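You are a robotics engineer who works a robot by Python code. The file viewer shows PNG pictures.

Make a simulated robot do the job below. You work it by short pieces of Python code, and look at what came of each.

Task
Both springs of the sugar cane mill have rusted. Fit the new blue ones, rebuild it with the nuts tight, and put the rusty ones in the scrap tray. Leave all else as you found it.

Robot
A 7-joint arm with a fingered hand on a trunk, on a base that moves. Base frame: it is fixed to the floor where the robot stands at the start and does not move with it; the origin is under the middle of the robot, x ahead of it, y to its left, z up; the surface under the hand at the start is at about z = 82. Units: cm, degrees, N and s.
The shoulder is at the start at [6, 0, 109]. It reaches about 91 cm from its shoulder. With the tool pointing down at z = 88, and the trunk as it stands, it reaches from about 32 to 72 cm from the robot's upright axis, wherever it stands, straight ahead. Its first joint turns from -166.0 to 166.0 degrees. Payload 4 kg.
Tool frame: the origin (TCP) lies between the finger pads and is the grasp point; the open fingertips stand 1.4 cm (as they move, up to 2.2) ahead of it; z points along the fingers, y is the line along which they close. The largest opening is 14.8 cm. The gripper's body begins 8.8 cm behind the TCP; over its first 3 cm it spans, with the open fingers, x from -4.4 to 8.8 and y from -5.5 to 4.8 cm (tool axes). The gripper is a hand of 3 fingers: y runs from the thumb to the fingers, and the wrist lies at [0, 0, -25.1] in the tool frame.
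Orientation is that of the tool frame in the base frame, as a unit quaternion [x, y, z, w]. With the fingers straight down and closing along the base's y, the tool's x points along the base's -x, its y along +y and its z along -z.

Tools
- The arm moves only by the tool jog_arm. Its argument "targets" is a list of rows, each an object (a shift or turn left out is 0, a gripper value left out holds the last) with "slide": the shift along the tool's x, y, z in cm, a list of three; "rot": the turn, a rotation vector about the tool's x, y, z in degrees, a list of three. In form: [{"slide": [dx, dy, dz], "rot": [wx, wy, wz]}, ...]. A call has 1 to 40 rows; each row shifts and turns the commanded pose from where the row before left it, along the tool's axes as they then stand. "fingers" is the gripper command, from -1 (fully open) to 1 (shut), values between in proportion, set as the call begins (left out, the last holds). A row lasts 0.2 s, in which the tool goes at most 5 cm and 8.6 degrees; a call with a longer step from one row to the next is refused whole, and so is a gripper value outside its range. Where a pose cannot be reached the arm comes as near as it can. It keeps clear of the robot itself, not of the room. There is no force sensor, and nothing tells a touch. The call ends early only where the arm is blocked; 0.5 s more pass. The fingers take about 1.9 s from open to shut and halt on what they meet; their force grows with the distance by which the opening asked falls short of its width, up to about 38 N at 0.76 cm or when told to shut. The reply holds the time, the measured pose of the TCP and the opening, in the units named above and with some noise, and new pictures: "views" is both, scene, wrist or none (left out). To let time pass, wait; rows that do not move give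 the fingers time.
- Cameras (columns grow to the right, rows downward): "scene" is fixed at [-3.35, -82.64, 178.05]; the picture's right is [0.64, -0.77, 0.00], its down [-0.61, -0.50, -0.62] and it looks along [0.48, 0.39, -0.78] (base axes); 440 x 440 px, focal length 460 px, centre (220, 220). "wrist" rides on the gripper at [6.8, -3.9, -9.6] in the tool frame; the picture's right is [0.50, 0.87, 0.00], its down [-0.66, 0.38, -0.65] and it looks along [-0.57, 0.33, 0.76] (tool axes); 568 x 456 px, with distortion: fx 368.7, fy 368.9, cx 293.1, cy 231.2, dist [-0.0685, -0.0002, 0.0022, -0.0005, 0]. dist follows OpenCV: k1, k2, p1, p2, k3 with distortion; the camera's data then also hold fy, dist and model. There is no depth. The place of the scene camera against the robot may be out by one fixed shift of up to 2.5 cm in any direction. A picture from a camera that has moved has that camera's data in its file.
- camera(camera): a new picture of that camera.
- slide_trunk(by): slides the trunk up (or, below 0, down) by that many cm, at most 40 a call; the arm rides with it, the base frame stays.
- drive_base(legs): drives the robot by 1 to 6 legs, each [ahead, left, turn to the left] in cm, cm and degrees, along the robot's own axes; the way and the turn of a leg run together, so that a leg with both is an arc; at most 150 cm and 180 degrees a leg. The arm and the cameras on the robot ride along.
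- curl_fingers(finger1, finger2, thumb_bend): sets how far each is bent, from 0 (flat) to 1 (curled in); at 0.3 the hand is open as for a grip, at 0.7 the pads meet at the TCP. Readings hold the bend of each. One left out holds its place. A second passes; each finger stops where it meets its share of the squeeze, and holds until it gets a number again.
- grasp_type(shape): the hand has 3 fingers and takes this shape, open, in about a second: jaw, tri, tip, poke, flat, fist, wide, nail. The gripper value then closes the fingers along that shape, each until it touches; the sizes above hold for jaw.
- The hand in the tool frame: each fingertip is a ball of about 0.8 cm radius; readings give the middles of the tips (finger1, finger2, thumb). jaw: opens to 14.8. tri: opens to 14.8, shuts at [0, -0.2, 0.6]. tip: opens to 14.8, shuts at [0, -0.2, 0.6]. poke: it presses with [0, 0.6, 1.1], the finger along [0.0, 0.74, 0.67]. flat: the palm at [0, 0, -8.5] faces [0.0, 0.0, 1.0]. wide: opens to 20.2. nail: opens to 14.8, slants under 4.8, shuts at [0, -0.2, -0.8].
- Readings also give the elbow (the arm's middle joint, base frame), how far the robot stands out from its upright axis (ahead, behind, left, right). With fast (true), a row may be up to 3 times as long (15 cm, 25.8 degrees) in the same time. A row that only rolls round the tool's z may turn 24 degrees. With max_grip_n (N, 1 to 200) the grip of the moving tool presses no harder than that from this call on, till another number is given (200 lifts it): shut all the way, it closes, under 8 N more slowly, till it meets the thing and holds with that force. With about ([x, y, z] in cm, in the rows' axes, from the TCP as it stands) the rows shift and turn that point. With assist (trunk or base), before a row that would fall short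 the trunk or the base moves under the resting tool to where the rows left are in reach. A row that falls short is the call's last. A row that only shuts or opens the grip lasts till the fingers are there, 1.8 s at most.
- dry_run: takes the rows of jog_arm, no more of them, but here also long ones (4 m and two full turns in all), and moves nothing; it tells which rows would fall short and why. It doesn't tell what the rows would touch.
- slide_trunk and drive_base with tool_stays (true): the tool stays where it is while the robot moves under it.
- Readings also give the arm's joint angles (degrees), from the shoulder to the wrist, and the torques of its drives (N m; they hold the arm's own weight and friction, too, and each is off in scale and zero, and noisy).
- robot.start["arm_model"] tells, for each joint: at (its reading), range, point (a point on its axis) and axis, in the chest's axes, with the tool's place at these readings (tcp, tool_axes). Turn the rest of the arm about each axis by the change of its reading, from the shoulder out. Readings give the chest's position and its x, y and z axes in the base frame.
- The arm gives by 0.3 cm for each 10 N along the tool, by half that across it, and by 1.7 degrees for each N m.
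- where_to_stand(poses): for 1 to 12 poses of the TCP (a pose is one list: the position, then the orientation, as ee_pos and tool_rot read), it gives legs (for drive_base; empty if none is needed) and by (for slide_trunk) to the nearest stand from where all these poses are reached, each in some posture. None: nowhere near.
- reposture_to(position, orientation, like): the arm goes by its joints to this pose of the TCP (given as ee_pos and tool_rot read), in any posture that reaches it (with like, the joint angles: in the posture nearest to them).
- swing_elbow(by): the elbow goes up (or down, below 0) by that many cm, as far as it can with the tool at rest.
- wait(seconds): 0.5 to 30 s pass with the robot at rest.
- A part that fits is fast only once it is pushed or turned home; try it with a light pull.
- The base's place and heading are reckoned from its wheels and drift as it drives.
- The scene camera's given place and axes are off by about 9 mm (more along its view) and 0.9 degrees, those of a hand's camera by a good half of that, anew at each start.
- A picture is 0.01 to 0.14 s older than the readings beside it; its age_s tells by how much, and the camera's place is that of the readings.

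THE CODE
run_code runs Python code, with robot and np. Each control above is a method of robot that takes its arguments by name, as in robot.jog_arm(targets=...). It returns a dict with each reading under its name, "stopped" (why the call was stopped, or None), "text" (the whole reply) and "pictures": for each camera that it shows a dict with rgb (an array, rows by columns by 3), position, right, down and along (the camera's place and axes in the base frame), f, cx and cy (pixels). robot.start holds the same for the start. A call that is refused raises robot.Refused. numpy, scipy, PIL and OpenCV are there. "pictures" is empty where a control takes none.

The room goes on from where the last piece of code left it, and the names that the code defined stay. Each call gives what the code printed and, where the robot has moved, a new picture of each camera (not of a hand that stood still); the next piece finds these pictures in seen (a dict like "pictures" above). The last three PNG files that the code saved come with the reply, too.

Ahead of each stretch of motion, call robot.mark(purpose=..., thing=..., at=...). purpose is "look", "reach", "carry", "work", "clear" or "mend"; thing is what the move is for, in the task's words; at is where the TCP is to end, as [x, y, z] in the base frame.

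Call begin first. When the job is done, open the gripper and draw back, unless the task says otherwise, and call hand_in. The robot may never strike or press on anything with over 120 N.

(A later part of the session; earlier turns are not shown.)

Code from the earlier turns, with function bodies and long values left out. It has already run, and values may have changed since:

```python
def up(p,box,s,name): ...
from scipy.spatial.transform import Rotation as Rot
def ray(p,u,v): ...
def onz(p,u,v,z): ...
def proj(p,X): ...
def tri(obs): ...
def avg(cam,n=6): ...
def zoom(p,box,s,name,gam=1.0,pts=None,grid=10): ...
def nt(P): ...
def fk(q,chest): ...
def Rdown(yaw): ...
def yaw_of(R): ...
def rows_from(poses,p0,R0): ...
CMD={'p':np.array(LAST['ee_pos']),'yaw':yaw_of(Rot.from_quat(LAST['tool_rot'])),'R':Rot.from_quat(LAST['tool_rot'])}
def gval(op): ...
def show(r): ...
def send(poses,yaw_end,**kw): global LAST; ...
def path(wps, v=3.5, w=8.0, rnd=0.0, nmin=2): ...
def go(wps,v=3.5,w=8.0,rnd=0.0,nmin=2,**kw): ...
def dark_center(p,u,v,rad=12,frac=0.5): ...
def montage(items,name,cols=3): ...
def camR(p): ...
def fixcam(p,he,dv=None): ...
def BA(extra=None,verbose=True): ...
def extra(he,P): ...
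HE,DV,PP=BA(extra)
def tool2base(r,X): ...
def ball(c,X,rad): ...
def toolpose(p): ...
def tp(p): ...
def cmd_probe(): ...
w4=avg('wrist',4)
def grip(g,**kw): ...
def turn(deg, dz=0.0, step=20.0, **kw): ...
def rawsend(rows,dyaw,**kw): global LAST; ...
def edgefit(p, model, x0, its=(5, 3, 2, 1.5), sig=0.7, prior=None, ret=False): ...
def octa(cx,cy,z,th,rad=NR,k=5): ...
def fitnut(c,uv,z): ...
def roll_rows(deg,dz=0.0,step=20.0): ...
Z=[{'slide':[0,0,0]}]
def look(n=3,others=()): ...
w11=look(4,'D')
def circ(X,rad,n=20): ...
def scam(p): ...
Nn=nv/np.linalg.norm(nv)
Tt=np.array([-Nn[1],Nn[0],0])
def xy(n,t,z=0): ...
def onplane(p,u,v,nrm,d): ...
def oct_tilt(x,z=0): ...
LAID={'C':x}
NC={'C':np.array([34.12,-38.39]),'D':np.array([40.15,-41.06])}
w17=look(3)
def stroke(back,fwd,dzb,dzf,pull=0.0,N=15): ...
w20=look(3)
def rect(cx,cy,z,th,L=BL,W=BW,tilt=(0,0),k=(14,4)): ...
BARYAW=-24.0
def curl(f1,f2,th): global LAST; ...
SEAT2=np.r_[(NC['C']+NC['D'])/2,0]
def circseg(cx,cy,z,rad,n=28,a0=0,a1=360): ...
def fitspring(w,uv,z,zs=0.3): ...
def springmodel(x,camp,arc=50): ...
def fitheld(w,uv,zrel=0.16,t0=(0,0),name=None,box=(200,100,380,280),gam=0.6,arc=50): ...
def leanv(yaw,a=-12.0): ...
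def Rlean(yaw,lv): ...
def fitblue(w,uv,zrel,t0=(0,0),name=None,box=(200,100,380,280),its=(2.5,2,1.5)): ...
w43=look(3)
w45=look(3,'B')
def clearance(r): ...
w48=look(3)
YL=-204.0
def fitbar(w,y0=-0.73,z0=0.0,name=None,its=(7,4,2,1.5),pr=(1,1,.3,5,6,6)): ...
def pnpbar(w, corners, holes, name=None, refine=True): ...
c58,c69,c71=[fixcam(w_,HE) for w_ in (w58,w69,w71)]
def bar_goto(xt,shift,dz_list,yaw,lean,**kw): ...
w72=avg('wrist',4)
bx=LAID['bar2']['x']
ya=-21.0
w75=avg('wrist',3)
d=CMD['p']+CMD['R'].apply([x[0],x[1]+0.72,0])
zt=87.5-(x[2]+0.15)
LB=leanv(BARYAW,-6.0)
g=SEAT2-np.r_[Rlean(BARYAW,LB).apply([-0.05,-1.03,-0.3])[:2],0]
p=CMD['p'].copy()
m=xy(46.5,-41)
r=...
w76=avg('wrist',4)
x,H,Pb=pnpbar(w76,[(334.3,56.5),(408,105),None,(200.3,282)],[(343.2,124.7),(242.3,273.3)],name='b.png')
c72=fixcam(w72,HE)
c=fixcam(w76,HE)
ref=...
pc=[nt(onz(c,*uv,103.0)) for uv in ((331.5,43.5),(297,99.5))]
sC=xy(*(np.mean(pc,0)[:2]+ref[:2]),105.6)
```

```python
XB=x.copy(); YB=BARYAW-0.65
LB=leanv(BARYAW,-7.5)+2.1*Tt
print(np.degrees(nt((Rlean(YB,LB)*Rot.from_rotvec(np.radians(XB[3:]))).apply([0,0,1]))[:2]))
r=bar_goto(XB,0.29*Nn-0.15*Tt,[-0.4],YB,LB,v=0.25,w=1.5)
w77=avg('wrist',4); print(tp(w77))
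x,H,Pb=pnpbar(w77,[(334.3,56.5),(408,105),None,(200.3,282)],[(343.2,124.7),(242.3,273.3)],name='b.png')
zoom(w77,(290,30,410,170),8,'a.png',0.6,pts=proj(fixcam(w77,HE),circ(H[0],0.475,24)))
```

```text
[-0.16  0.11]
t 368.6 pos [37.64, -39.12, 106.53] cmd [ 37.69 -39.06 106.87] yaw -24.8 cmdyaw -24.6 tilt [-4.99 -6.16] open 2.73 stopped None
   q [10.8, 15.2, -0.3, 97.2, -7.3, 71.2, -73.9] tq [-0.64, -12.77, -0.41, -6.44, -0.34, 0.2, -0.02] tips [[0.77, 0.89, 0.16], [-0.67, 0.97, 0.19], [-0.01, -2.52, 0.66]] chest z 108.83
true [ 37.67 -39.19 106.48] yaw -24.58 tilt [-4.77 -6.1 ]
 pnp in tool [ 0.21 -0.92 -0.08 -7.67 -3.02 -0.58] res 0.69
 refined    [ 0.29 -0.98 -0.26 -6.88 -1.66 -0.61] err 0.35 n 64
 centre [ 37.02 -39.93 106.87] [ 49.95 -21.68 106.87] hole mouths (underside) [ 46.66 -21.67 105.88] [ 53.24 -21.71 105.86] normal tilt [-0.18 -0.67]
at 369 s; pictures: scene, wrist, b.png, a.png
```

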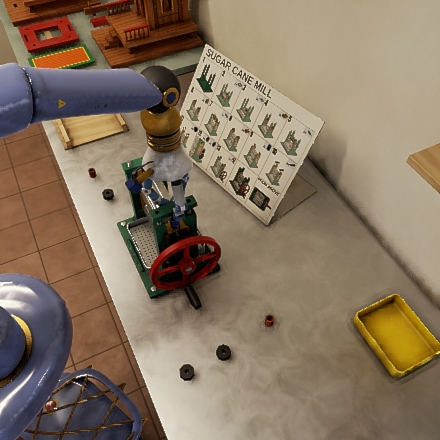

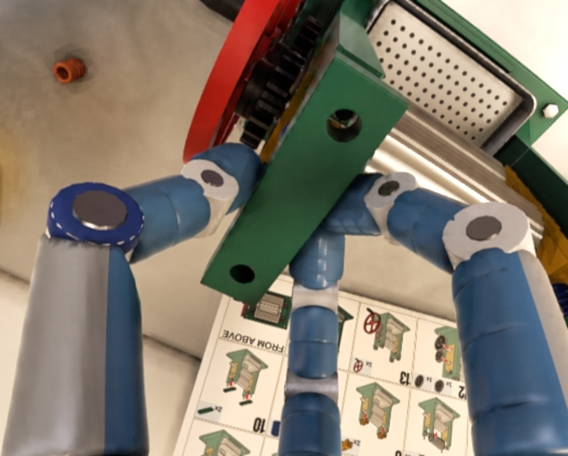

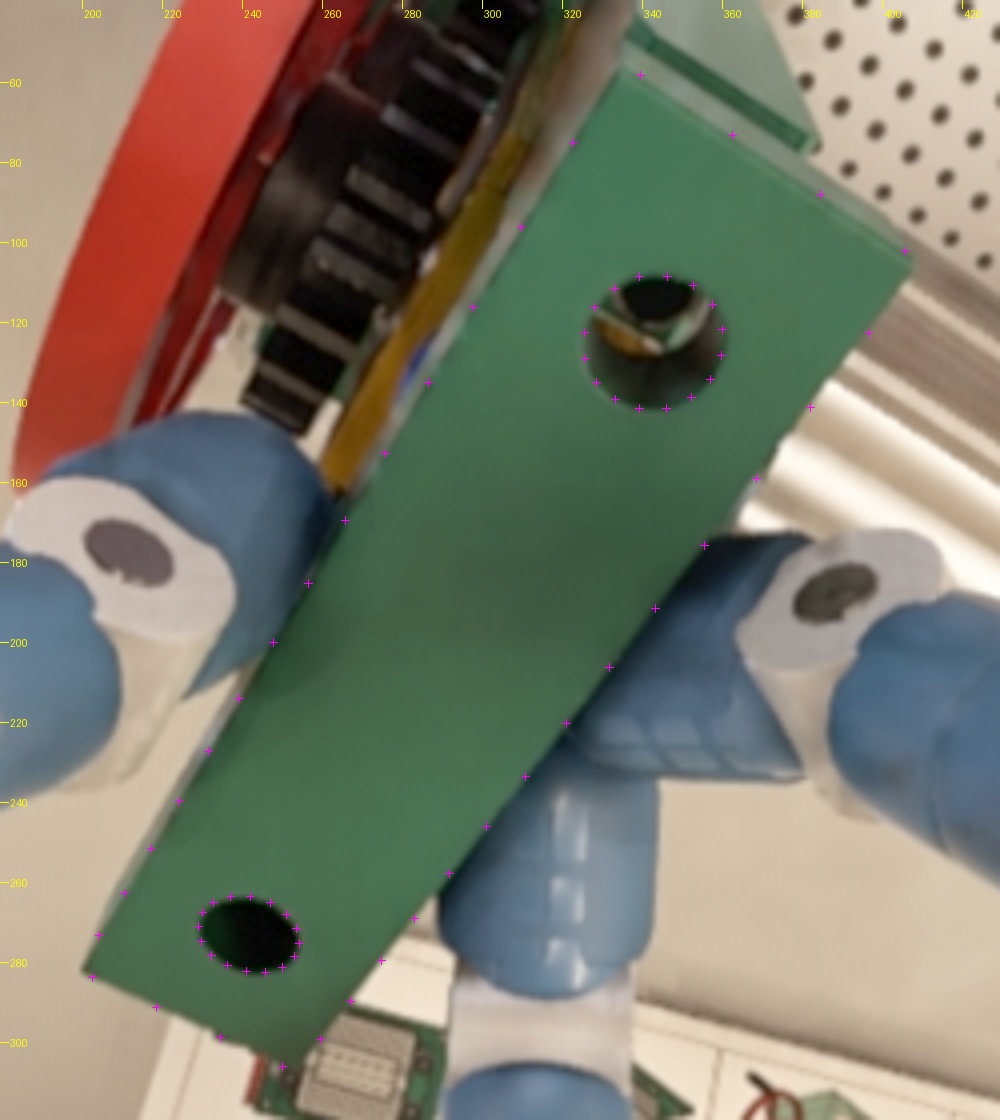

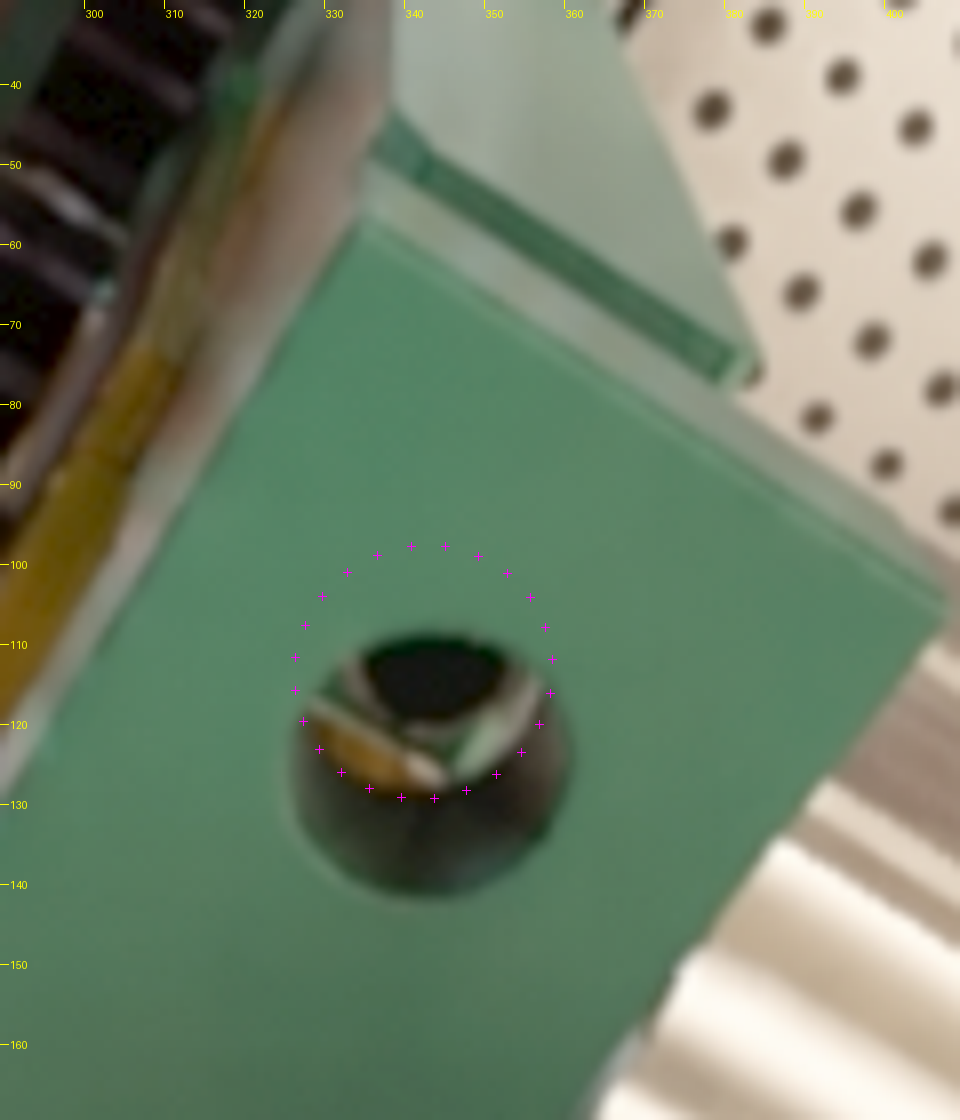

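```python
c=fixcam(w77,HE); s_=nt(onz(c,343.7,109.8,105.6)); print('stud',s_,'mouth',nt(H[0]))
dn,dt=(s_-nt(H[0]))[:2]; assert abs(dn)<0.15 and abs(dt)<0.15
p=CMD['p']+dn*Nn+dt*Tt
r=go([(p[0],p[1],p[2]-0.1,YB,*LB),(p[0],p[1],p[2]-0.85,YB,*LB)],v=0.25)
w78=avg('wrist',3); print(tp(w78))
zoom(w78,(180,40,430,320),4,'a.png',0.6,grid=20)
```

```text
stud [ 46.61 -21.65 105.6 ] mouth [ 46.66 -21.67 105.88]
t 370.0 pos [37.73, -39.04, 105.68] cmd [ 37.65 -39.03 106.02] yaw -24.8 cmdyaw -24.6 tilt [-4.99 -6.16] open 2.73 stopped None
   q [10.7, 15.6, -0.2, 98.2, -7.3, 69.9, -73.7] tq [-0.31, -13.09, -0.26, -6.66, -0.26, 0.13, -0.03] tips [[0.77, 0.89, 0.16], [-0.67, 0.97, 0.19], [-0.01, -2.52, 0.66]] chest z 108.83
true [ 37.71 -39.25 105.74] yaw -24.64 tilt [-4.8  -6.17]
at 370 s; pictures: scene, wrist, a.png
```

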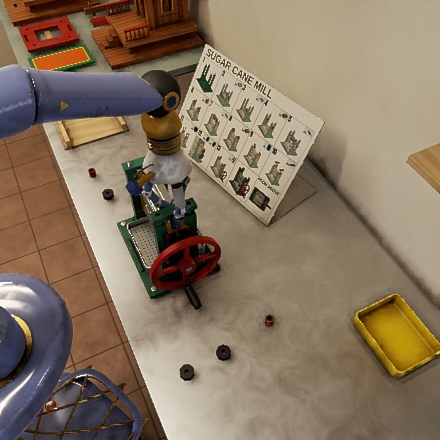

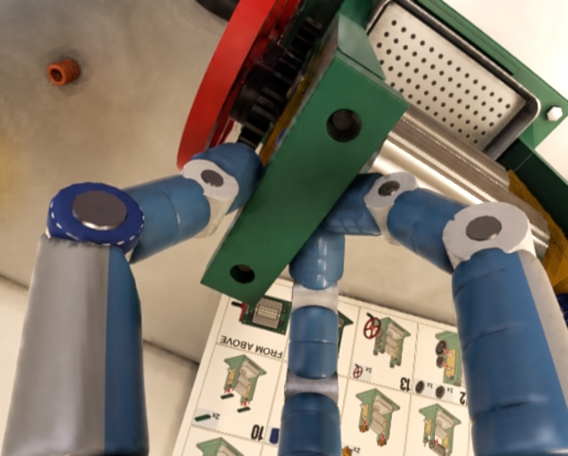

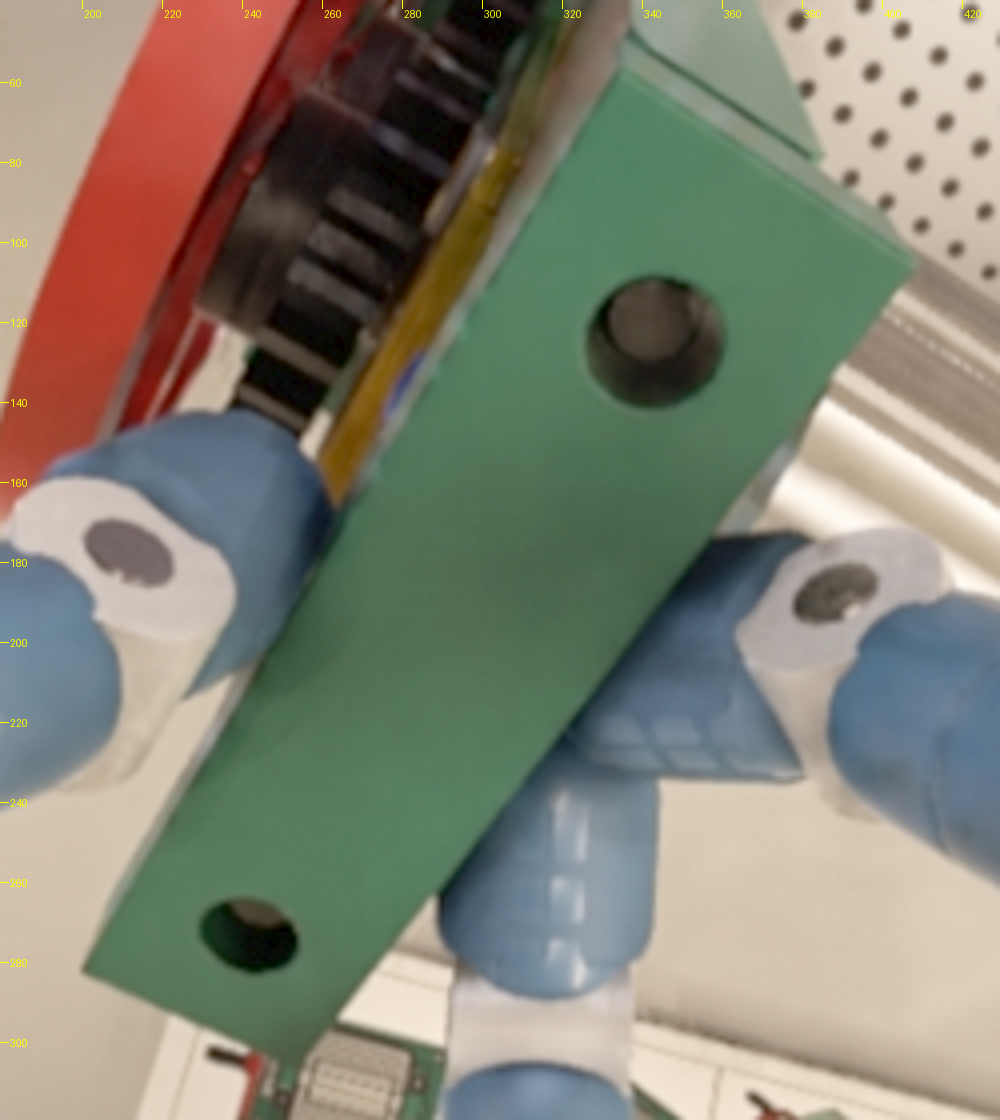

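```python
p=CMD['p'].copy()
r=go([(p[0],p[1],104.33,YB,*LB)],v=0.45)
r=grip(gval(6.0),max_grip_n=10)
w79=avg('wrist',4); print(tp(w79)); x=fitbar(w79,y0=-0.97,z0=-0.25,name='a.png',its=(9,5,3,2,1.5))
```

```text
t 371.5 pos [37.47, -38.99, 104.09] cmd [ 37.65 -39.03 104.33] yaw -24.8 cmdyaw -24.6 tilt [-4.99 -6.16] open 2.74 stopped None
   q [10.7, 16.4, -0.3, 100.1, -7.4, 67.1, -73.3] tq [-0.24, -12.69, -0.17, -5.71, -0.23, 0.01, 0.0] tips [[0.77, 0.89, 0.16], [-0.67, 0.97, 0.19], [-0.01, -2.52, 0.66]] chest z 108.84
t 372.9 pos [37.47, -38.99, 104.07] cmd [ 37.65 -39.03 104.33] yaw -24.8 cmdyaw -24.6 tilt [-4.99 -6.16] open 5.96 stopped None
   q [10.7, 16.5, -0.3, 100.2, -7.5, 67.1, -73.3] tq [-0.32, -12.6, -0.3, -5.78, -0.22, 0.11, -0.02] tips [[3.2, 1.93, 0.68], [-3.26, 1.86, 0.62], [0.09, -3.9, 0.57]] chest z 108.83
true [ 37.62 -39.14 103.96] yaw -24.59 tilt [-4.79 -6.12]
bar [ 36.82 -39.96 104.99 -23.17   1.68   6.55] nt [ 49.78 -21.78 104.99] in tool [ 0.41 -1.2  -0.86] yaw rel 1.42 err 0.42 n 41
at 373 s; pictures: scene, wrist, a.png
```

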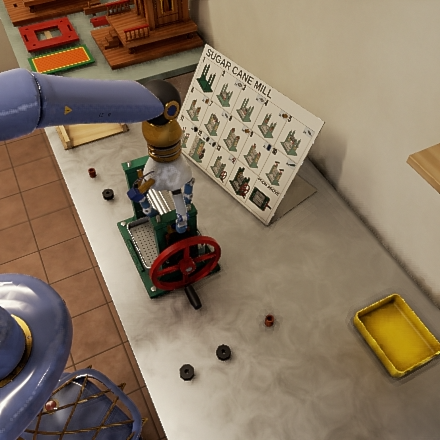

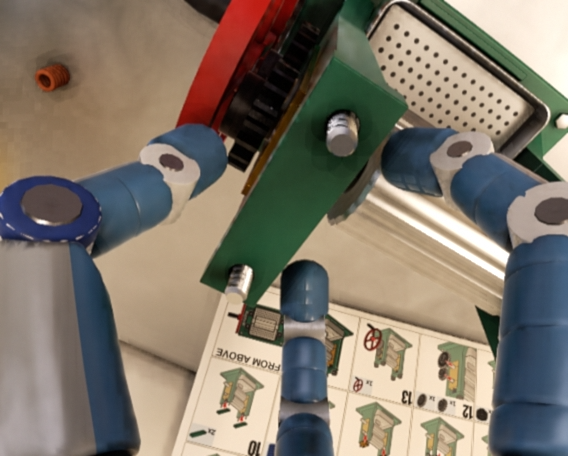

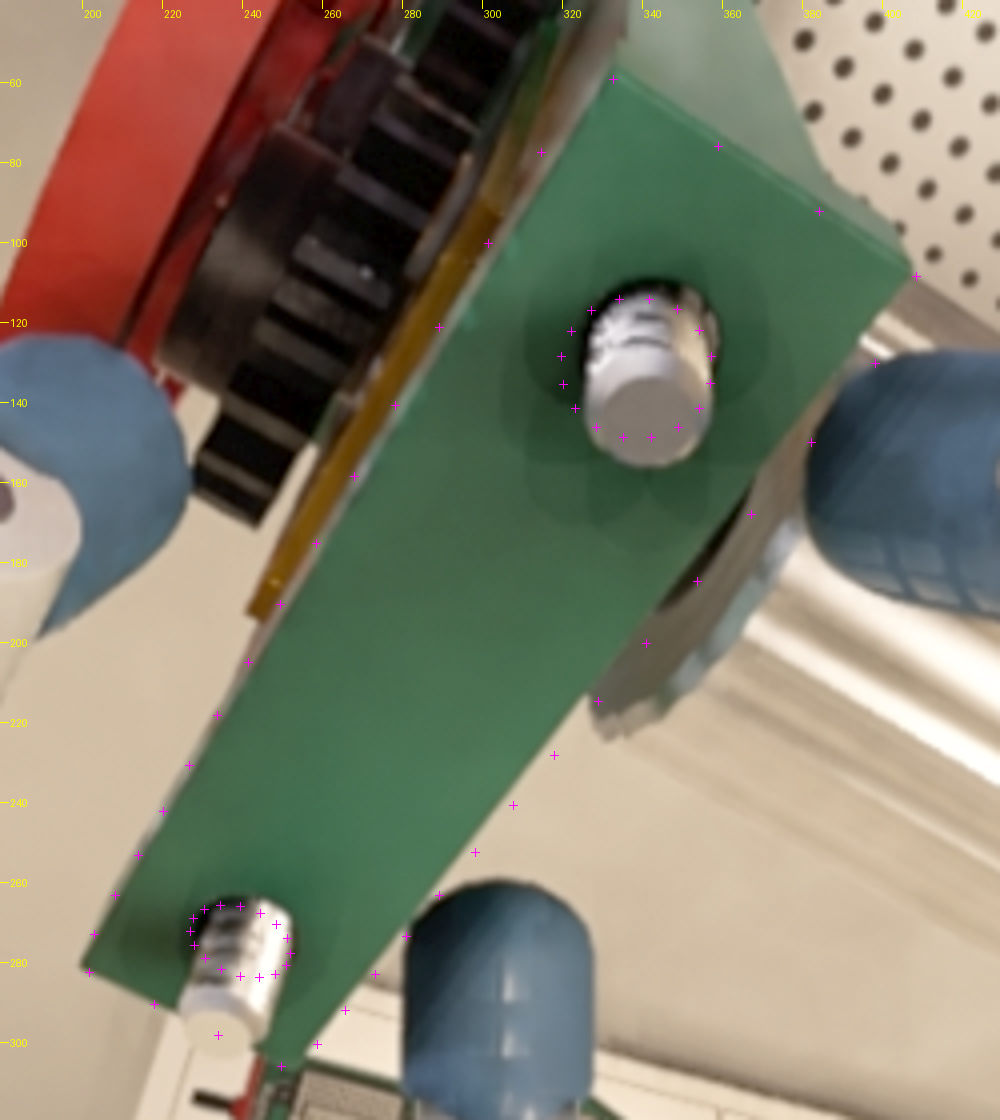

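```python
x,H,Pb=pnpbar(w79,[(333,56.5),(407.3,105),None,(199.3,281)],[(342,125),None])
d=LAID['D'][:2]+np.array([0.03,0.0]); p=CMD['p'].copy(); m=xy(50,-41); YP=19.5
robot.mark(purpose='reach',thing='nut of the sugar cane mill',at=[*map(float,d),84.0])
r=go([(p[0],p[1],110.3,YB),(m[0],m[1],110,0),(d[0],d[1],96,12),(d[0],d[1],87,YP)],rnd=2.0,v=3.2)
w80=avg('wrist',3); print(tp(w80)); c=fixcam(w80,HE); P,R=toolpose(w80)
x,u,e,E=fitnut(c,proj(c,np.r_[LAID['D'][:2],83.85])[0],83.85); print(x,u,e,len(E),'rel',x[:3]-P)
```

```text
pnp in tool [ 0.22 -0.97 -0.1  -4.42 -1.48 -0.58] res 0.66
 refined    [ 0.3  -1.04 -0.33 -6.2  -0.22 -0.83] err 0.21 n 54
 centre [ 36.95 -39.91 104.44] [ 49.88 -21.69 104.44] hole mouths (underside) [ 46.56 -21.7  103.53] [ 53.14 -21.73 103.34] normal tilt [-1.64 -1.35]
t 376.8 pos [27.8, -60.36, 86.54] cmd [ 27.98 -60.35  87.  ] yaw 19.1 cmdyaw 19.5 tilt [ 0.02 -0.11] open 6.04 stopped None
   q [42.5, 34.1, -4.6, 107.9, 4.1, 38.1, -159.0] tq [-0.8, -15.43, -0.77, -4.63, -0.22, 0.03, 0.01] tips [[3.27, 1.93, 0.59], [-3.32, 1.89, 0.56], [-0.05, -3.72, 0.58]] chest z 108.97
true [ 27.92 -60.5   86.55] yaw 19.16 tilt [ 0.17 -0.17]
[ 28.12 -60.48  83.75  39.88] [301.66 181.39] 0.22739223187514784 39 rel [ 0.2   0.02 -2.8 ]
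at 377 s; pictures: scene, wrist
```

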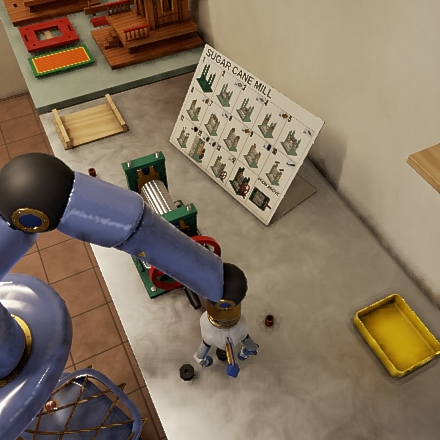

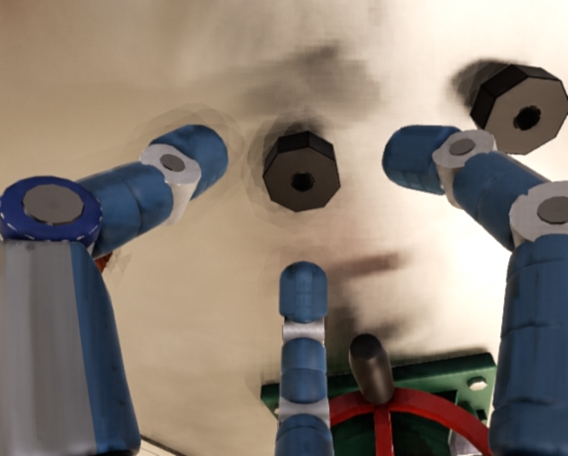

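```python
xc,u,e,E=fitnut(c,(526,117),83.85); print('C',xc); LAID['C']=xc
d=CMD['p'][:2]+np.array([0.17,0.03])
r=go([(d[0],d[1],84.25,17.4)],v=1.3,fingers=gval(4.6))
r=grip(1.0,max_grip_n=10)
w81=look(2)
d=NC['D']; p=CMD['p'].copy(); m=xy(51,-41)
robot.mark(purpose='carry',thing='nut of the sugar cane mill',at=[*map(float,d),107.0])
r=go([(p[0],p[1],97,22),(m[0],m[1],111,38),(d[0],d[1],111.5,56),(d[0],d[1],109.8,60)],rnd=2.0,v=2.8)
w82=look(3)
zoom(w82,(220,100,400,280),6,'a.png',0.6,grid=10)
```

```text
C [ 20.14 -57.36  83.72  22.6 ]
t 378.1 pos [28.14, -60.3, 83.95] cmd [ 28.15 -60.32  84.25] yaw 17.4 cmdyaw 17.4 tilt [-0.11 -0.02] open 4.59 stopped None
   q [42.3, 37.7, -4.5, 107.5, 4.6, 35.0, -157.1] tq [-0.15, -16.14, -0.58, -3.9, -0.09, -0.09, -0.05] tips [[2.73, 1.41, 0.5], [-2.67, 1.46, 0.62], [-0.09, -3.05, 0.57]] chest z 108.97
t 379.4 pos [28.14, -60.31, 83.96] cmd [ 28.15 -60.32  84.25] yaw 17.4 cmdyaw 17.4 tilt [-0.11 -0.02] open 2.75 stopped None
   q [42.3, 37.6, -4.5, 107.6, 4.6, 35.0, -157.1] tq [-0.4, -15.17, -0.68, -4.15, -0.13, -0.05, -0.04] tips [[1.95, 1.13, 0.44], [-1.89, 1.14, 0.55], [-0.04, -1.91, 0.51]] chest z 108.97
true [ 28.06 -60.45  83.89] yaw 17.34 tilt [-0.06 -0.13]
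  held/near nut [ 27.82 -60.54  83.98   5.54] px [309.73 219.49] err 0.30 n 30 rel [-0.24 -0.09  0.09] ang-yaw 33.2
t 383.6 pos [40.22, -41.26, 109.3] cmd [ 40.15 -41.06 109.8 ] yaw 59.7 cmdyaw 60.0 tilt [0.36 0.07] open 2.74 stopped None
   q [26.1, 16.9, 11.7, 90.0, -3.4, 73.1, -164.0] tq [-0.28, -13.1, 0.46, -5.99, -0.09, -0.08, 0.01] tips [[1.99, 1.1, 0.45], [-1.82, 1.13, 0.54], [-0.04, -1.88, 0.63]] chest z 108.97
true [ 40.39 -41.2  109.29] yaw 59.80 tilt [0.26 0.1 ]
  held/near nut [ 40.3  -41.38 109.29  40.63] px [308.98 219.13] err 0.32 n 37 rel [-0.09 -0.18 -0.  ] ang-yaw 25.8
at 384 s; pictures: scene, wrist, a.png
```

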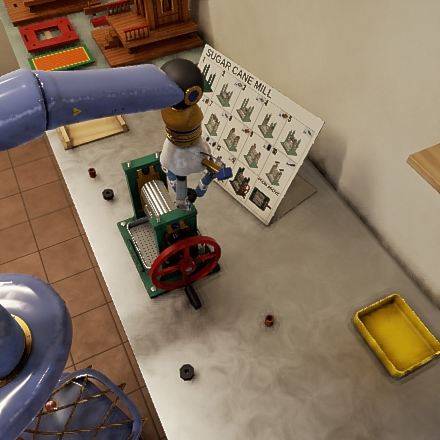

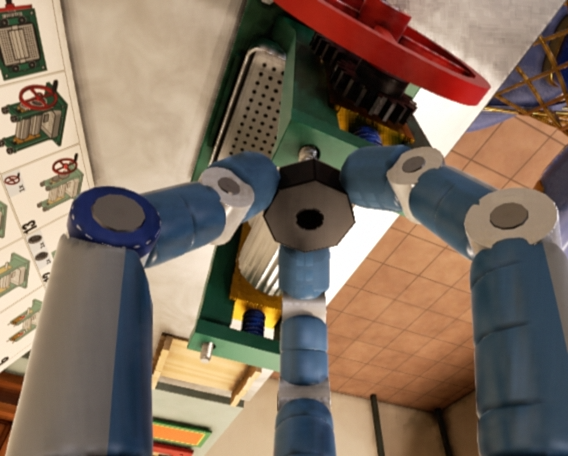

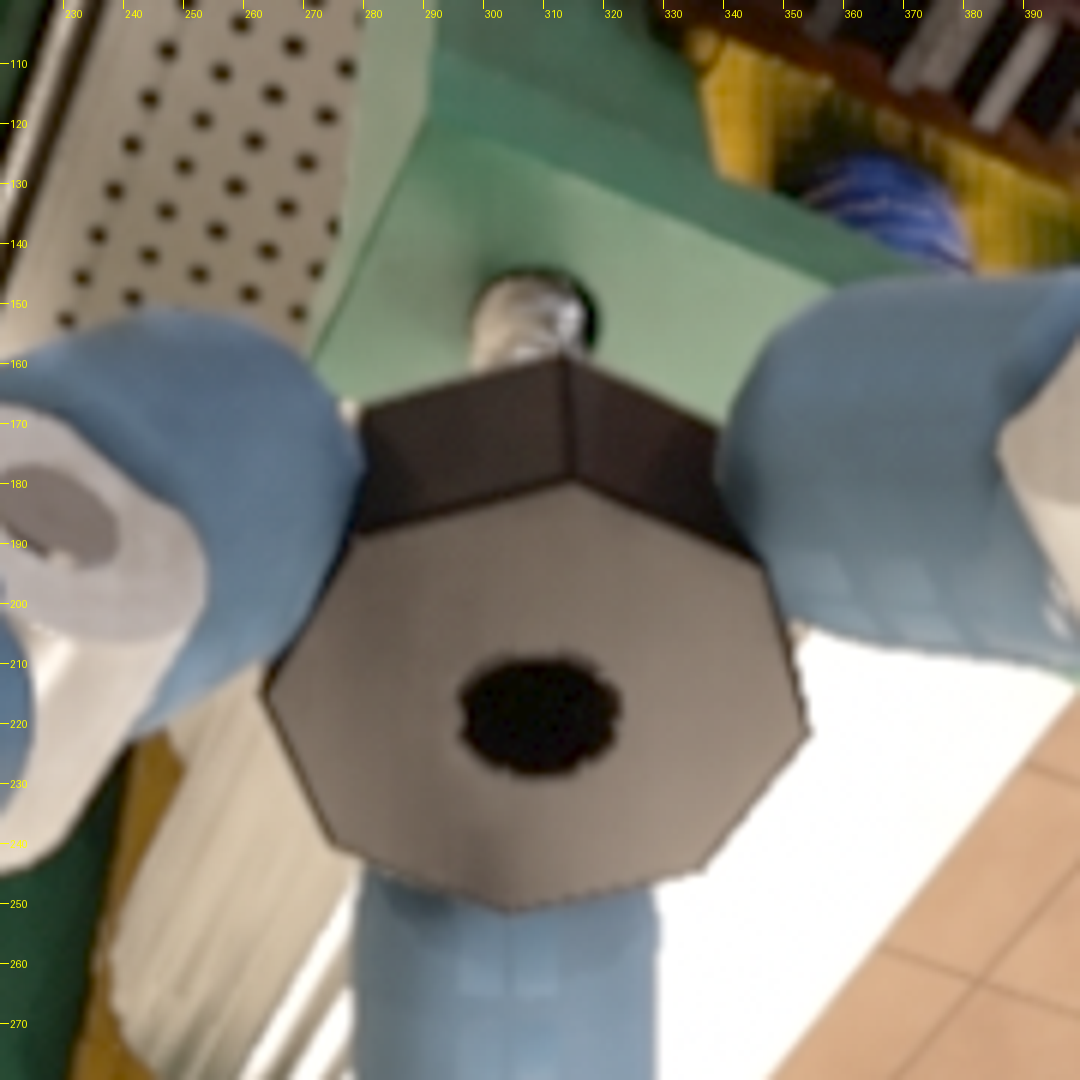

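```python
NH=1.42
def nutmodel(x,camp,h=None):
    h=NH if h is None else h
    R=Rot.from_rotvec(np.radians([x[4],x[5],0])); top=octa(0,0,0,x[3]); bot=octa(0,0,-h,x[3])
    d=camp-x[:3]; d=d[:2]/np.linalg.norm(d[:2]); return R,top,bot,d
def fitnut6(w,zrel=-0.05,zs=0.08,name=None,uv=(308,221)):
    c=fixcam(w,HE); P,Rt=toolpose(w); x4,u,e,E=fitnut(c,uv,P[2]+zrel)
    _,top,bot,d=nutmodel(np.r_[x4,0,0],c['position']); m=bot.mean(1)[:,:2]; sel=(m@d)/np.linalg.norm(m,axis=1)>0.82
    def md(x):
        R,top,bot,_=nutmodel(x,c['position']); return R.apply(np.r_[top,bot[sel],bot[sel]].reshape(-1,3)).reshape(-1,2,3)+x[:3]
    X=onz(c,*u,P[2]+zrel)
    x,e,E=edgefit(c,md,[*X,x4[3],0,0],its=(3.5,2,1.5),prior=[1,1,zs,20,10,10],ret=True)
    ax=Rot.from_rotvec(np.radians([x[4],x[5],0])).apply([0,0,1]); foot=x[:3]-2.0*ax
    print('nut top',x[:3],'ang %.1f'%x[3],'tiltvec',x[4:],'foot',foot,'nt',nt(foot),'top in tool',Rt.inv().apply(x[:3]-P),'err %.2f n %d'%(e,len(E)))
    if name: zoom(w,(220,110,400,280),6,name,0.6,pts=proj(c,md(x).mean(1)),grid=10)
    return x,foot
for w_,zr in ((w4,0),(w11,0),(w17,0),(w43,0),(w48,.2),(w20,0),(w45,0)): fitnut6(w_,zr,uv=(306,223))
print(); x,foot=fitnut6(w82,name='a.png')
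c=fixcam(w82,HE); sb=onz(c,307.4,154,104.43); print('stud',sb,nt(sb),'hole',nt(onz(c,308.5,153.5,104.43)),'corner',nt(onz(c,291,118.5,104.43)))
```

```text
nut top [ 34.26 -38.64 106.68] ang 21.3 tiltvec [-1.34 -0.89] foot [ 34.29 -38.69 104.68] nt [ 46.95 -21.64 104.68] top in tool [ 0.18 -0.04 -0.15] err 0.24 n 50
nut top [ 34.15 -38.62 106.72] ang 34.8 tiltvec [-1.14 -1.26] foot [ 34.2  -38.66 104.73] nt [ 46.85 -21.65 104.73] top in tool [ 0.13 -0.09 -0.1 ] err 0.24 n 55
nut top [ 40.36 -41.29 106.68] ang 21.4 tiltvec [-2.16 -1.09] foot [ 40.4  -41.36 104.68] nt [ 53.62 -21.63 104.68] top in tool [ 0.14 -0.09 -0.08] err 0.29 n 50
nut top [ 41.21 -23.   106.58] ang 21.5 tiltvec [-2.02 -0.98] foot [ 41.24 -23.07 104.58] nt [ 47.04  -4.55 104.58] top in tool [ 0.03 -0.05 -0.07] err 0.25 n 55
nut top [ 47.25 -25.82 106.58] ang 21.7 tiltvec [-2.21 -1.76] foot [ 47.31 -25.9  104.58] nt [ 53.73  -4.69 104.58] top in tool [ 0.02 -0.14 -0.31] err 0.28 n 50
nut top [ 40.18 -41.31 107.41] ang 17.2 tiltvec [-1.25 -0.05] foot [ 40.18 -41.35 105.41] nt [ 53.41 -21.71 105.41] top in tool [ 0.19 -0.08 -0.14] err 0.19 n 49
nut top [ 41.17 -23.1  107.41] ang 3.9 tiltvec [-2.78  1.35] foot [ 41.13 -23.19 105.41] nt [ 46.98  -4.7  105.41] top in tool [ 0.14  0.04 -0.16] err 0.30 n 51

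nut top [ 40.28 -41.3  109.21] ang 40.1 tiltvec [ 0.9  -1.82] foot [ 40.34 -41.26 107.21] nt [ 53.53 -21.56 107.21] top in tool [0.14 0.05 0.09] err 0.20 n 49
stud [ 40.27 -41.14 104.43] [ 53.41 -21.48 104.43] hole [ 53.38 -21.53 104.43] corner [ 54.73 -22.71 104.43]
at 384 s; pictures: a.png
```

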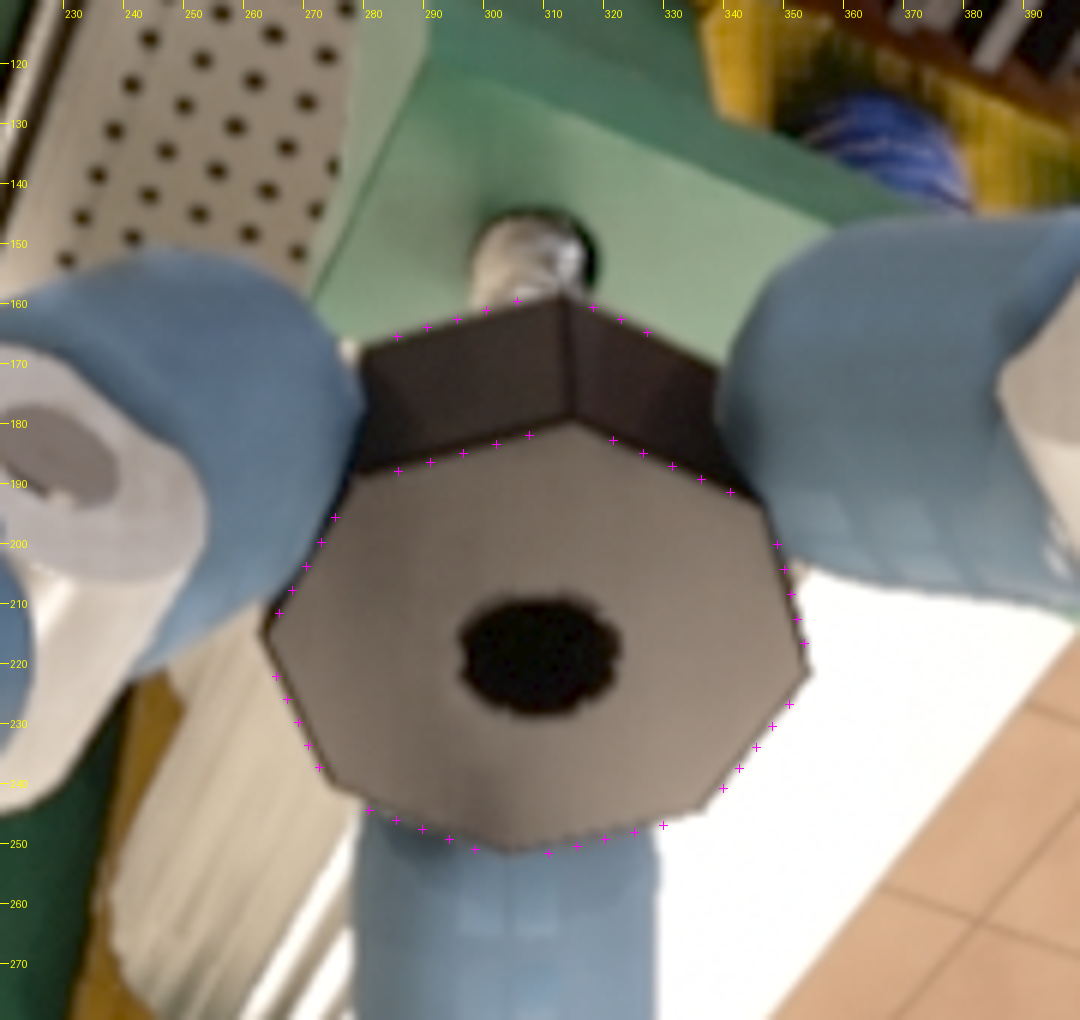

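```python
d=CMD['p'][:2]+np.array([-0.07,0.06])
r=go([(d[0],d[1],108.6,60),(d[0],d[1],107.6,60)],v=0.55)
w83=look(3); x,foot=fitnut6(w83)
```

```text
t 384.9 pos [39.99, -41.07, 107.62] cmd [ 40.08 -41.   107.6 ] yaw 59.6 cmdyaw 60.0 tilt [ 0.17 -0.3 ] open 2.75 stopped None
   q [25.9, 17.3, 11.6, 92.7, -3.9, 70.2, -163.3] tq [-0.03, -9.04, 0.09, -3.05, 0.06, -0.18, -0.04] tips [[1.99, 1.1, 0.45], [-1.82, 0.99, 0.51], [-0.01, -1.89, 0.51]] chest z 109.06
true [ 40.07 -41.04 107.59] yaw 59.73 tilt [ 0.16 -0.23]
  held/near nut [ 39.98 -41.23 107.69  41.08] px [309.16 220.73] err 0.28 n 38 rel [-0.1  -0.19  0.1 ] ang-yaw 26.4
nut top [ 39.99 -41.25 107.72] ang 42.7 tiltvec [-0.62 -0.82] foot [ 40.02 -41.28 105.72] nt [ 53.23 -21.71 105.72] top in tool [ 0.23 -0.04 -0.13] err 0.46 n 51
at 385 s; pictures: scene, wrist
```

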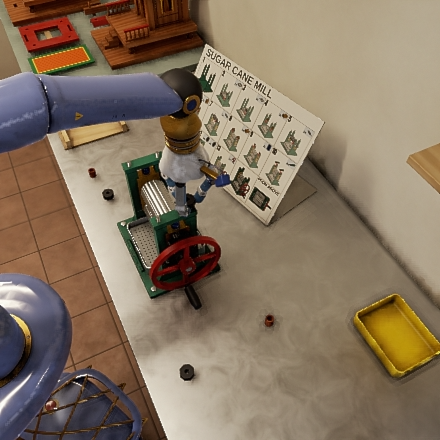

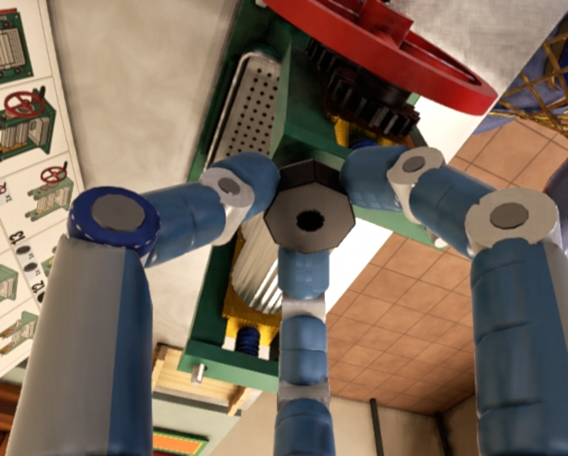

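```python
zoom(w83,(255,100,455,260),6,'a.png',0.6,grid=10)
```

```text
at 385 s; pictures: a.png
```

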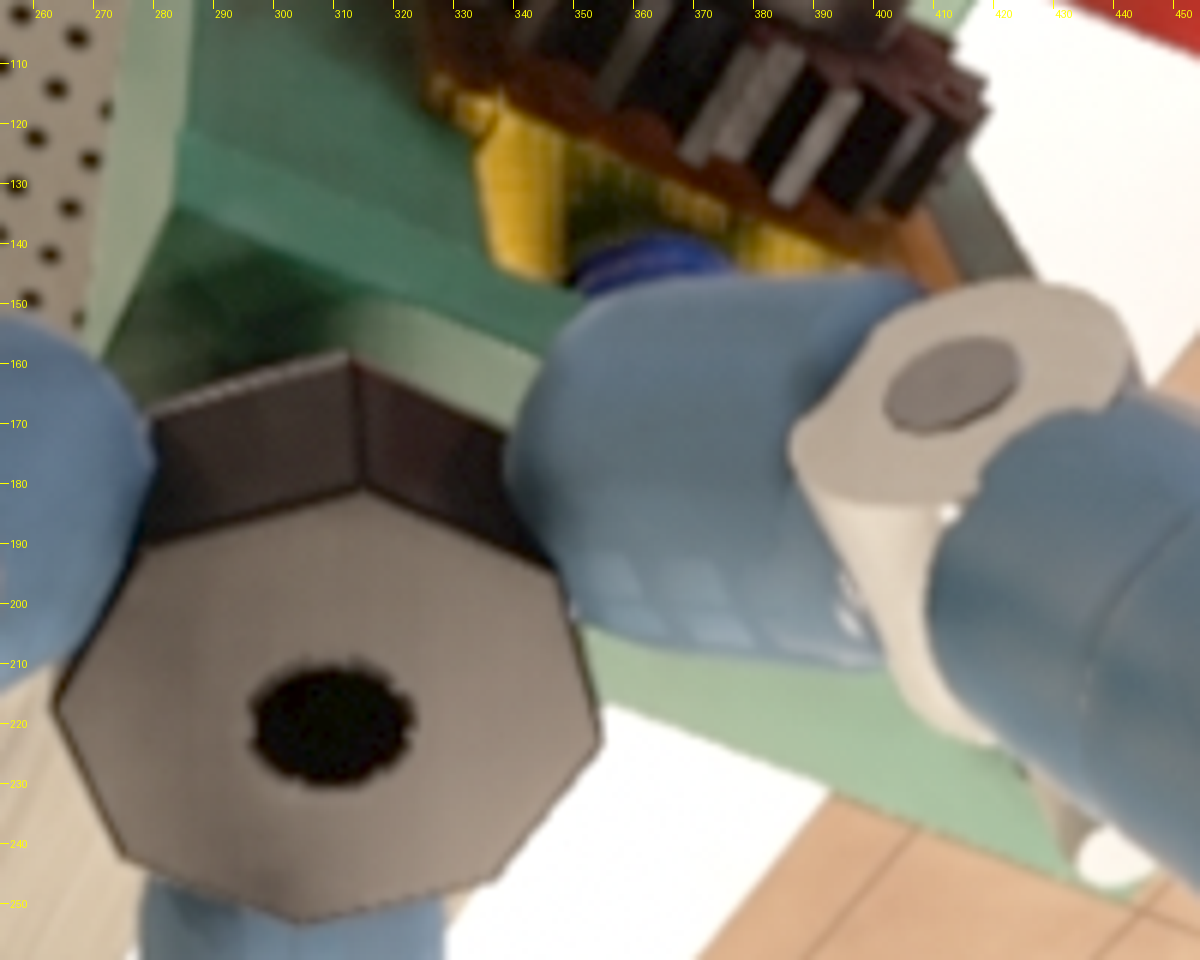

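```python
c=fixcam(w83,HE); cor=nt(onz(c,283.7,133.3,104.43)); st=cor+(np.array([53.41,-21.48,104.43])-[54.73,-22.71,104.43]); print(cor,'stud',st,xy(*st))
print('nut top via z',[nt(onz(c,309.2,220.8,z)) for z in (107.5,107.6,107.7)],'other stud',nt(onz(c,440,242.3,105.6)))
```

```text
[ 54.66 -22.75 104.43] stud [ 53.34 -21.52 104.43] [ 40.19 -41.15 104.43]
nut top via z [array([ 53.11, -21.54, 107.5 ]), array([ 53.15, -21.61, 107.6 ]), array([ 53.18, -21.68, 107.7 ])] other stud [ 46.8  -21.41 105.6 ]
at 385 s; pictures: none, as the robot has not moved
```

```python
robot.mark(purpose='mend',thing='nut of the sugar cane mill',at=[40.3,-41.0,107.1])
p=CMD['p'].copy(); q=p+0.19*Nn+0.09*Tt
r=send([(p+[0,0,0.25],CMD['R']),((p+q)/2+[0,0,0.27],CMD['R']),(q+[0,0,0.25],CMD['R']),(q+[0,0,0.15],CMD['R']),(q+[0,0,0.0],CMD['R'])],CMD['yaw'])
w84=look(3)
```

```text
t 386.2 pos [40.22, -41.16, 107.16] cmd [ 40.29 -40.99 107.6 ] yaw 59.7 cmdyaw 60.0 tilt [ 0.01 -0.26] open 2.73 stopped None
   q [25.8, 17.8, 11.7, 92.6, -4.0, 70.0, -163.2] tq [-0.32, -13.21, 0.12, -5.86, -0.1, -0.06, 0.0] tips [[1.99, 1.1, 0.45], [-1.82, 0.99, 0.51], [-0.01, -1.91, 0.53]] chest z 109.08
true [ 40.32 -41.23 107.18] yaw 59.79 tilt [ 0.01 -0.23]
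  held/near nut [ 40.25 -41.45 107.24  39.54] px [308.31 219.36] err 0.26 n 39 rel [-0.07 -0.22  0.06] ang-yaw 24.7
at 386 s; pictures: scene, wrist
```

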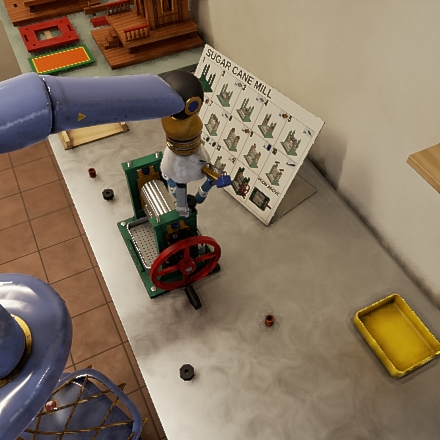

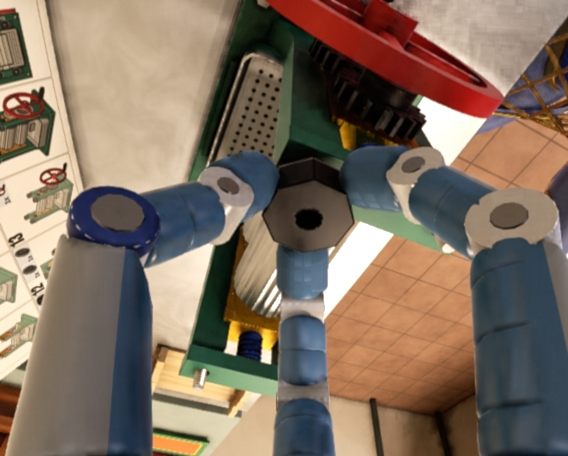

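```python
robot.mark(purpose='work',thing='nut of the sugar cane mill',at=[40.2,-41.1,106.5])
rows=[{'slide':[0,0,0.2]},{'slide':[0,0,0.15]}]+roll_rows(-315,-0.15,18)
r=rawsend(rows,-315,max_grip_n=12); clearance(r)
w85=look(3)
```

```text
t 391.2 pos [40.2, -41.05, 106.74] cmd [ 40.29 -40.99 107.1 ] yaw 104.5 cmdyaw -255.0 tilt [-0.25  0.05] open 2.89 stopped None
   q [-13.9, 21.5, -39.4, 93.0, 14.3, 70.8, 136.9] tq [0.75, -11.29, -2.38, -6.49, -0.27, -0.86, 0.0] tips [[1.99, 1.0, 0.48], [-1.82, 0.99, 0.51], [-0.04, -1.91, 0.47]] chest z 109.12
elbow [ 21.61 -19.97 139.26] forearm axis to mill tops [31.22 26.38 30.53 25.54 30.68]
true [ 40.27 -41.   106.83] yaw 104.47 tilt [-0.13  0.14]
  held/near nut [ 40.25 -41.15 106.82  43.05] px [309.55 220.82] err 0.27 n 36 rel [-0.01 -0.15 -0.01] ang-yaw 28.6
at 391 s; pictures: scene, wrist
```

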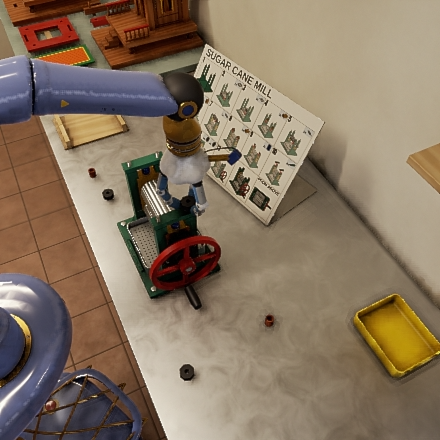

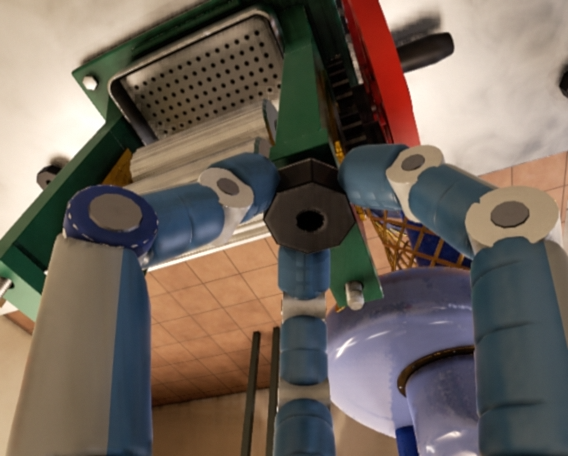

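```python
def tstroke(back,fwd,dzb=0.0,dzf=-0.1,N=15,step=22):
    rawsend(Z+roll_rows(back,dzb,23),back,fingers=gval(4.3),max_grip_n=max(N,12))
    return rawsend(Z+roll_rows(fwd,dzf,step),fwd,fingers=1.0,max_grip_n=N)
s_=CMD['R'].inv().apply([-0.05,-0.05,0.0])
r=rawsend([{'slide':[0,0,0]},{'slide':list(map(float,s_))}]+roll_rows(315,0,23),315,fingers=gval(4.3),max_grip_n=15)
w86a=look(2)
r=rawsend(Z+roll_rows(-315,-0.1,22),-315,fingers=1.0)
w86=look(2)
r=tstroke(315,-315); w87=look(2)
r=tstroke(315,-315); w88=look(2)
```

```text
t 396.2 pos [40.22, -41.13, 106.82] cmd [ 40.24 -41.04 107.1 ] yaw 59.7 cmdyaw 60.0 tilt [-0.14 -0.21] open 4.27 stopped None
   q [26.2, 18.0, 12.1, 93.3, -4.2, 69.3, -163.0] tq [-0.09, -13.22, 0.16, -5.74, -0.06, -0.08, 0.01] tips [[2.54, 1.43, 0.56], [-2.63, 1.53, 0.55], [-0.01, -2.86, 0.57]] chest z 109.11
true [ 40.1  -41.23 106.73] yaw 59.61 tilt [-0.09 -0.12]
  held/near nut [ 40.1  -41.36 106.94  43.71] px [306.18 224.14] err 0.34 n 39 rel [ 0.   -0.13  0.21] ang-yaw 29.1
t 401.3 pos [40.18, -41.06, 106.45] cmd [ 40.24 -41.04 107.  ] yaw 104.4 cmdyaw -255.0 tilt [ 0.25 -0.05] open 2.47 stopped None
   q [-13.7, 21.3, -39.1, 93.7, 14.2, 69.9, 137.0] tq [0.13, -12.85, -2.47, -7.41, -0.01, -0.4, 0.03] tips [[1.83, 0.96, 0.66], [-1.89, 1.02, 0.55], [-0.02, -1.9, 0.67]] chest z 109.12
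true [ 40.2  -41.1  106.65] yaw 104.39 tilt [0.22 0.08]
  held/near nut [ 40.18 -41.13 106.78  44.63] px [307.11 225.42] err 0.24 n 37 rel [-0.01 -0.03  0.14] ang-yaw 30.2
t 406.0 pos [40.21, -41.1, 106.5] cmd [ 40.24 -41.04 107.  ] yaw 59.6 cmdyaw 60.0 tilt [-0.16  0.04] open 4.24 stopped None
   q [26.6, 18.2, 12.5, 93.2, -4.2, 69.2, -163.0] tq [-0.17, -13.65, 0.35, -5.9, -0.1, -0.04, 0.01] tips [[2.46, 1.52, 0.64], [-2.6, 1.5, 0.58], [0.0, -2.83, 0.6]] chest z 109.12
t 411.4 pos [40.18, -40.94, 106.55] cmd [ 40.24 -41.04 106.9 ] yaw 104.8 cmdyaw -255.0 tilt [-0.18  0.14] open 2.58 stopped None
   q [-13.5, 21.4, -38.9, 93.4, 14.2, 70.3, 136.7] tq [-0.33, -14.23, -2.42, -7.83, -0.05, -0.15, 0.02] tips [[1.87, 0.95, 0.63], [-1.76, 1.0, 0.64], [-0.02, -1.86, 0.55]] chest z 109.03
true [ 40.13 -41.09 106.48] yaw 104.68 tilt [-0.13  0.23]
  held/near nut [ 40.1  -41.14 106.56   2.86] px [307.76 224.44] err 0.34 n 38 rel [-0.03 -0.05  0.08] ang-yaw 33.2
t 416.7 pos [40.26, -41.03, 106.62] cmd [ 40.24 -41.04 106.9 ] yaw 59.2 cmdyaw 60.0 tilt [-0.26 -0.01] open 4.32 stopped None
   q [26.5, 18.2, 12.4, 93.0, -4.1, 69.4, -162.7] tq [-0.7, -12.37, 0.29, -5.72, -0.13, -0.08, 0.03] tips [[2.49, 1.49, 0.59], [-2.6, 1.53, 0.49], [0.02, -2.91, 0.62]] chest z 109.03
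t 421.7 pos [40.26, -41.0, 106.51] cmd [ 40.24 -41.04 106.8 ] yaw 104.2 cmdyaw -255.0 tilt [-0.18  0.14] open 2.59 stopped None
   q [-13.1, 21.5, -38.3, 93.4, 14.0, 70.2, 137.4] tq [0.59, -12.21, -3.21, -6.35, -0.48, -0.41, 0.0] tips [[1.75, 1.04, 0.57], [-1.79, 1.0, 0.51], [-0.01, -1.86, 0.54]] chest z 109.08
true [ 40.17 -41.11 106.47] yaw 104.42 tilt [-0.17  0.02]
  held/near nut [ 40.09 -41.16 106.41   4.51] px [308.74 222.47] err 0.21 n 36 rel [-0.07 -0.05 -0.06] ang-yaw 35.1
at 422 s; pictures: scene, wrist
```

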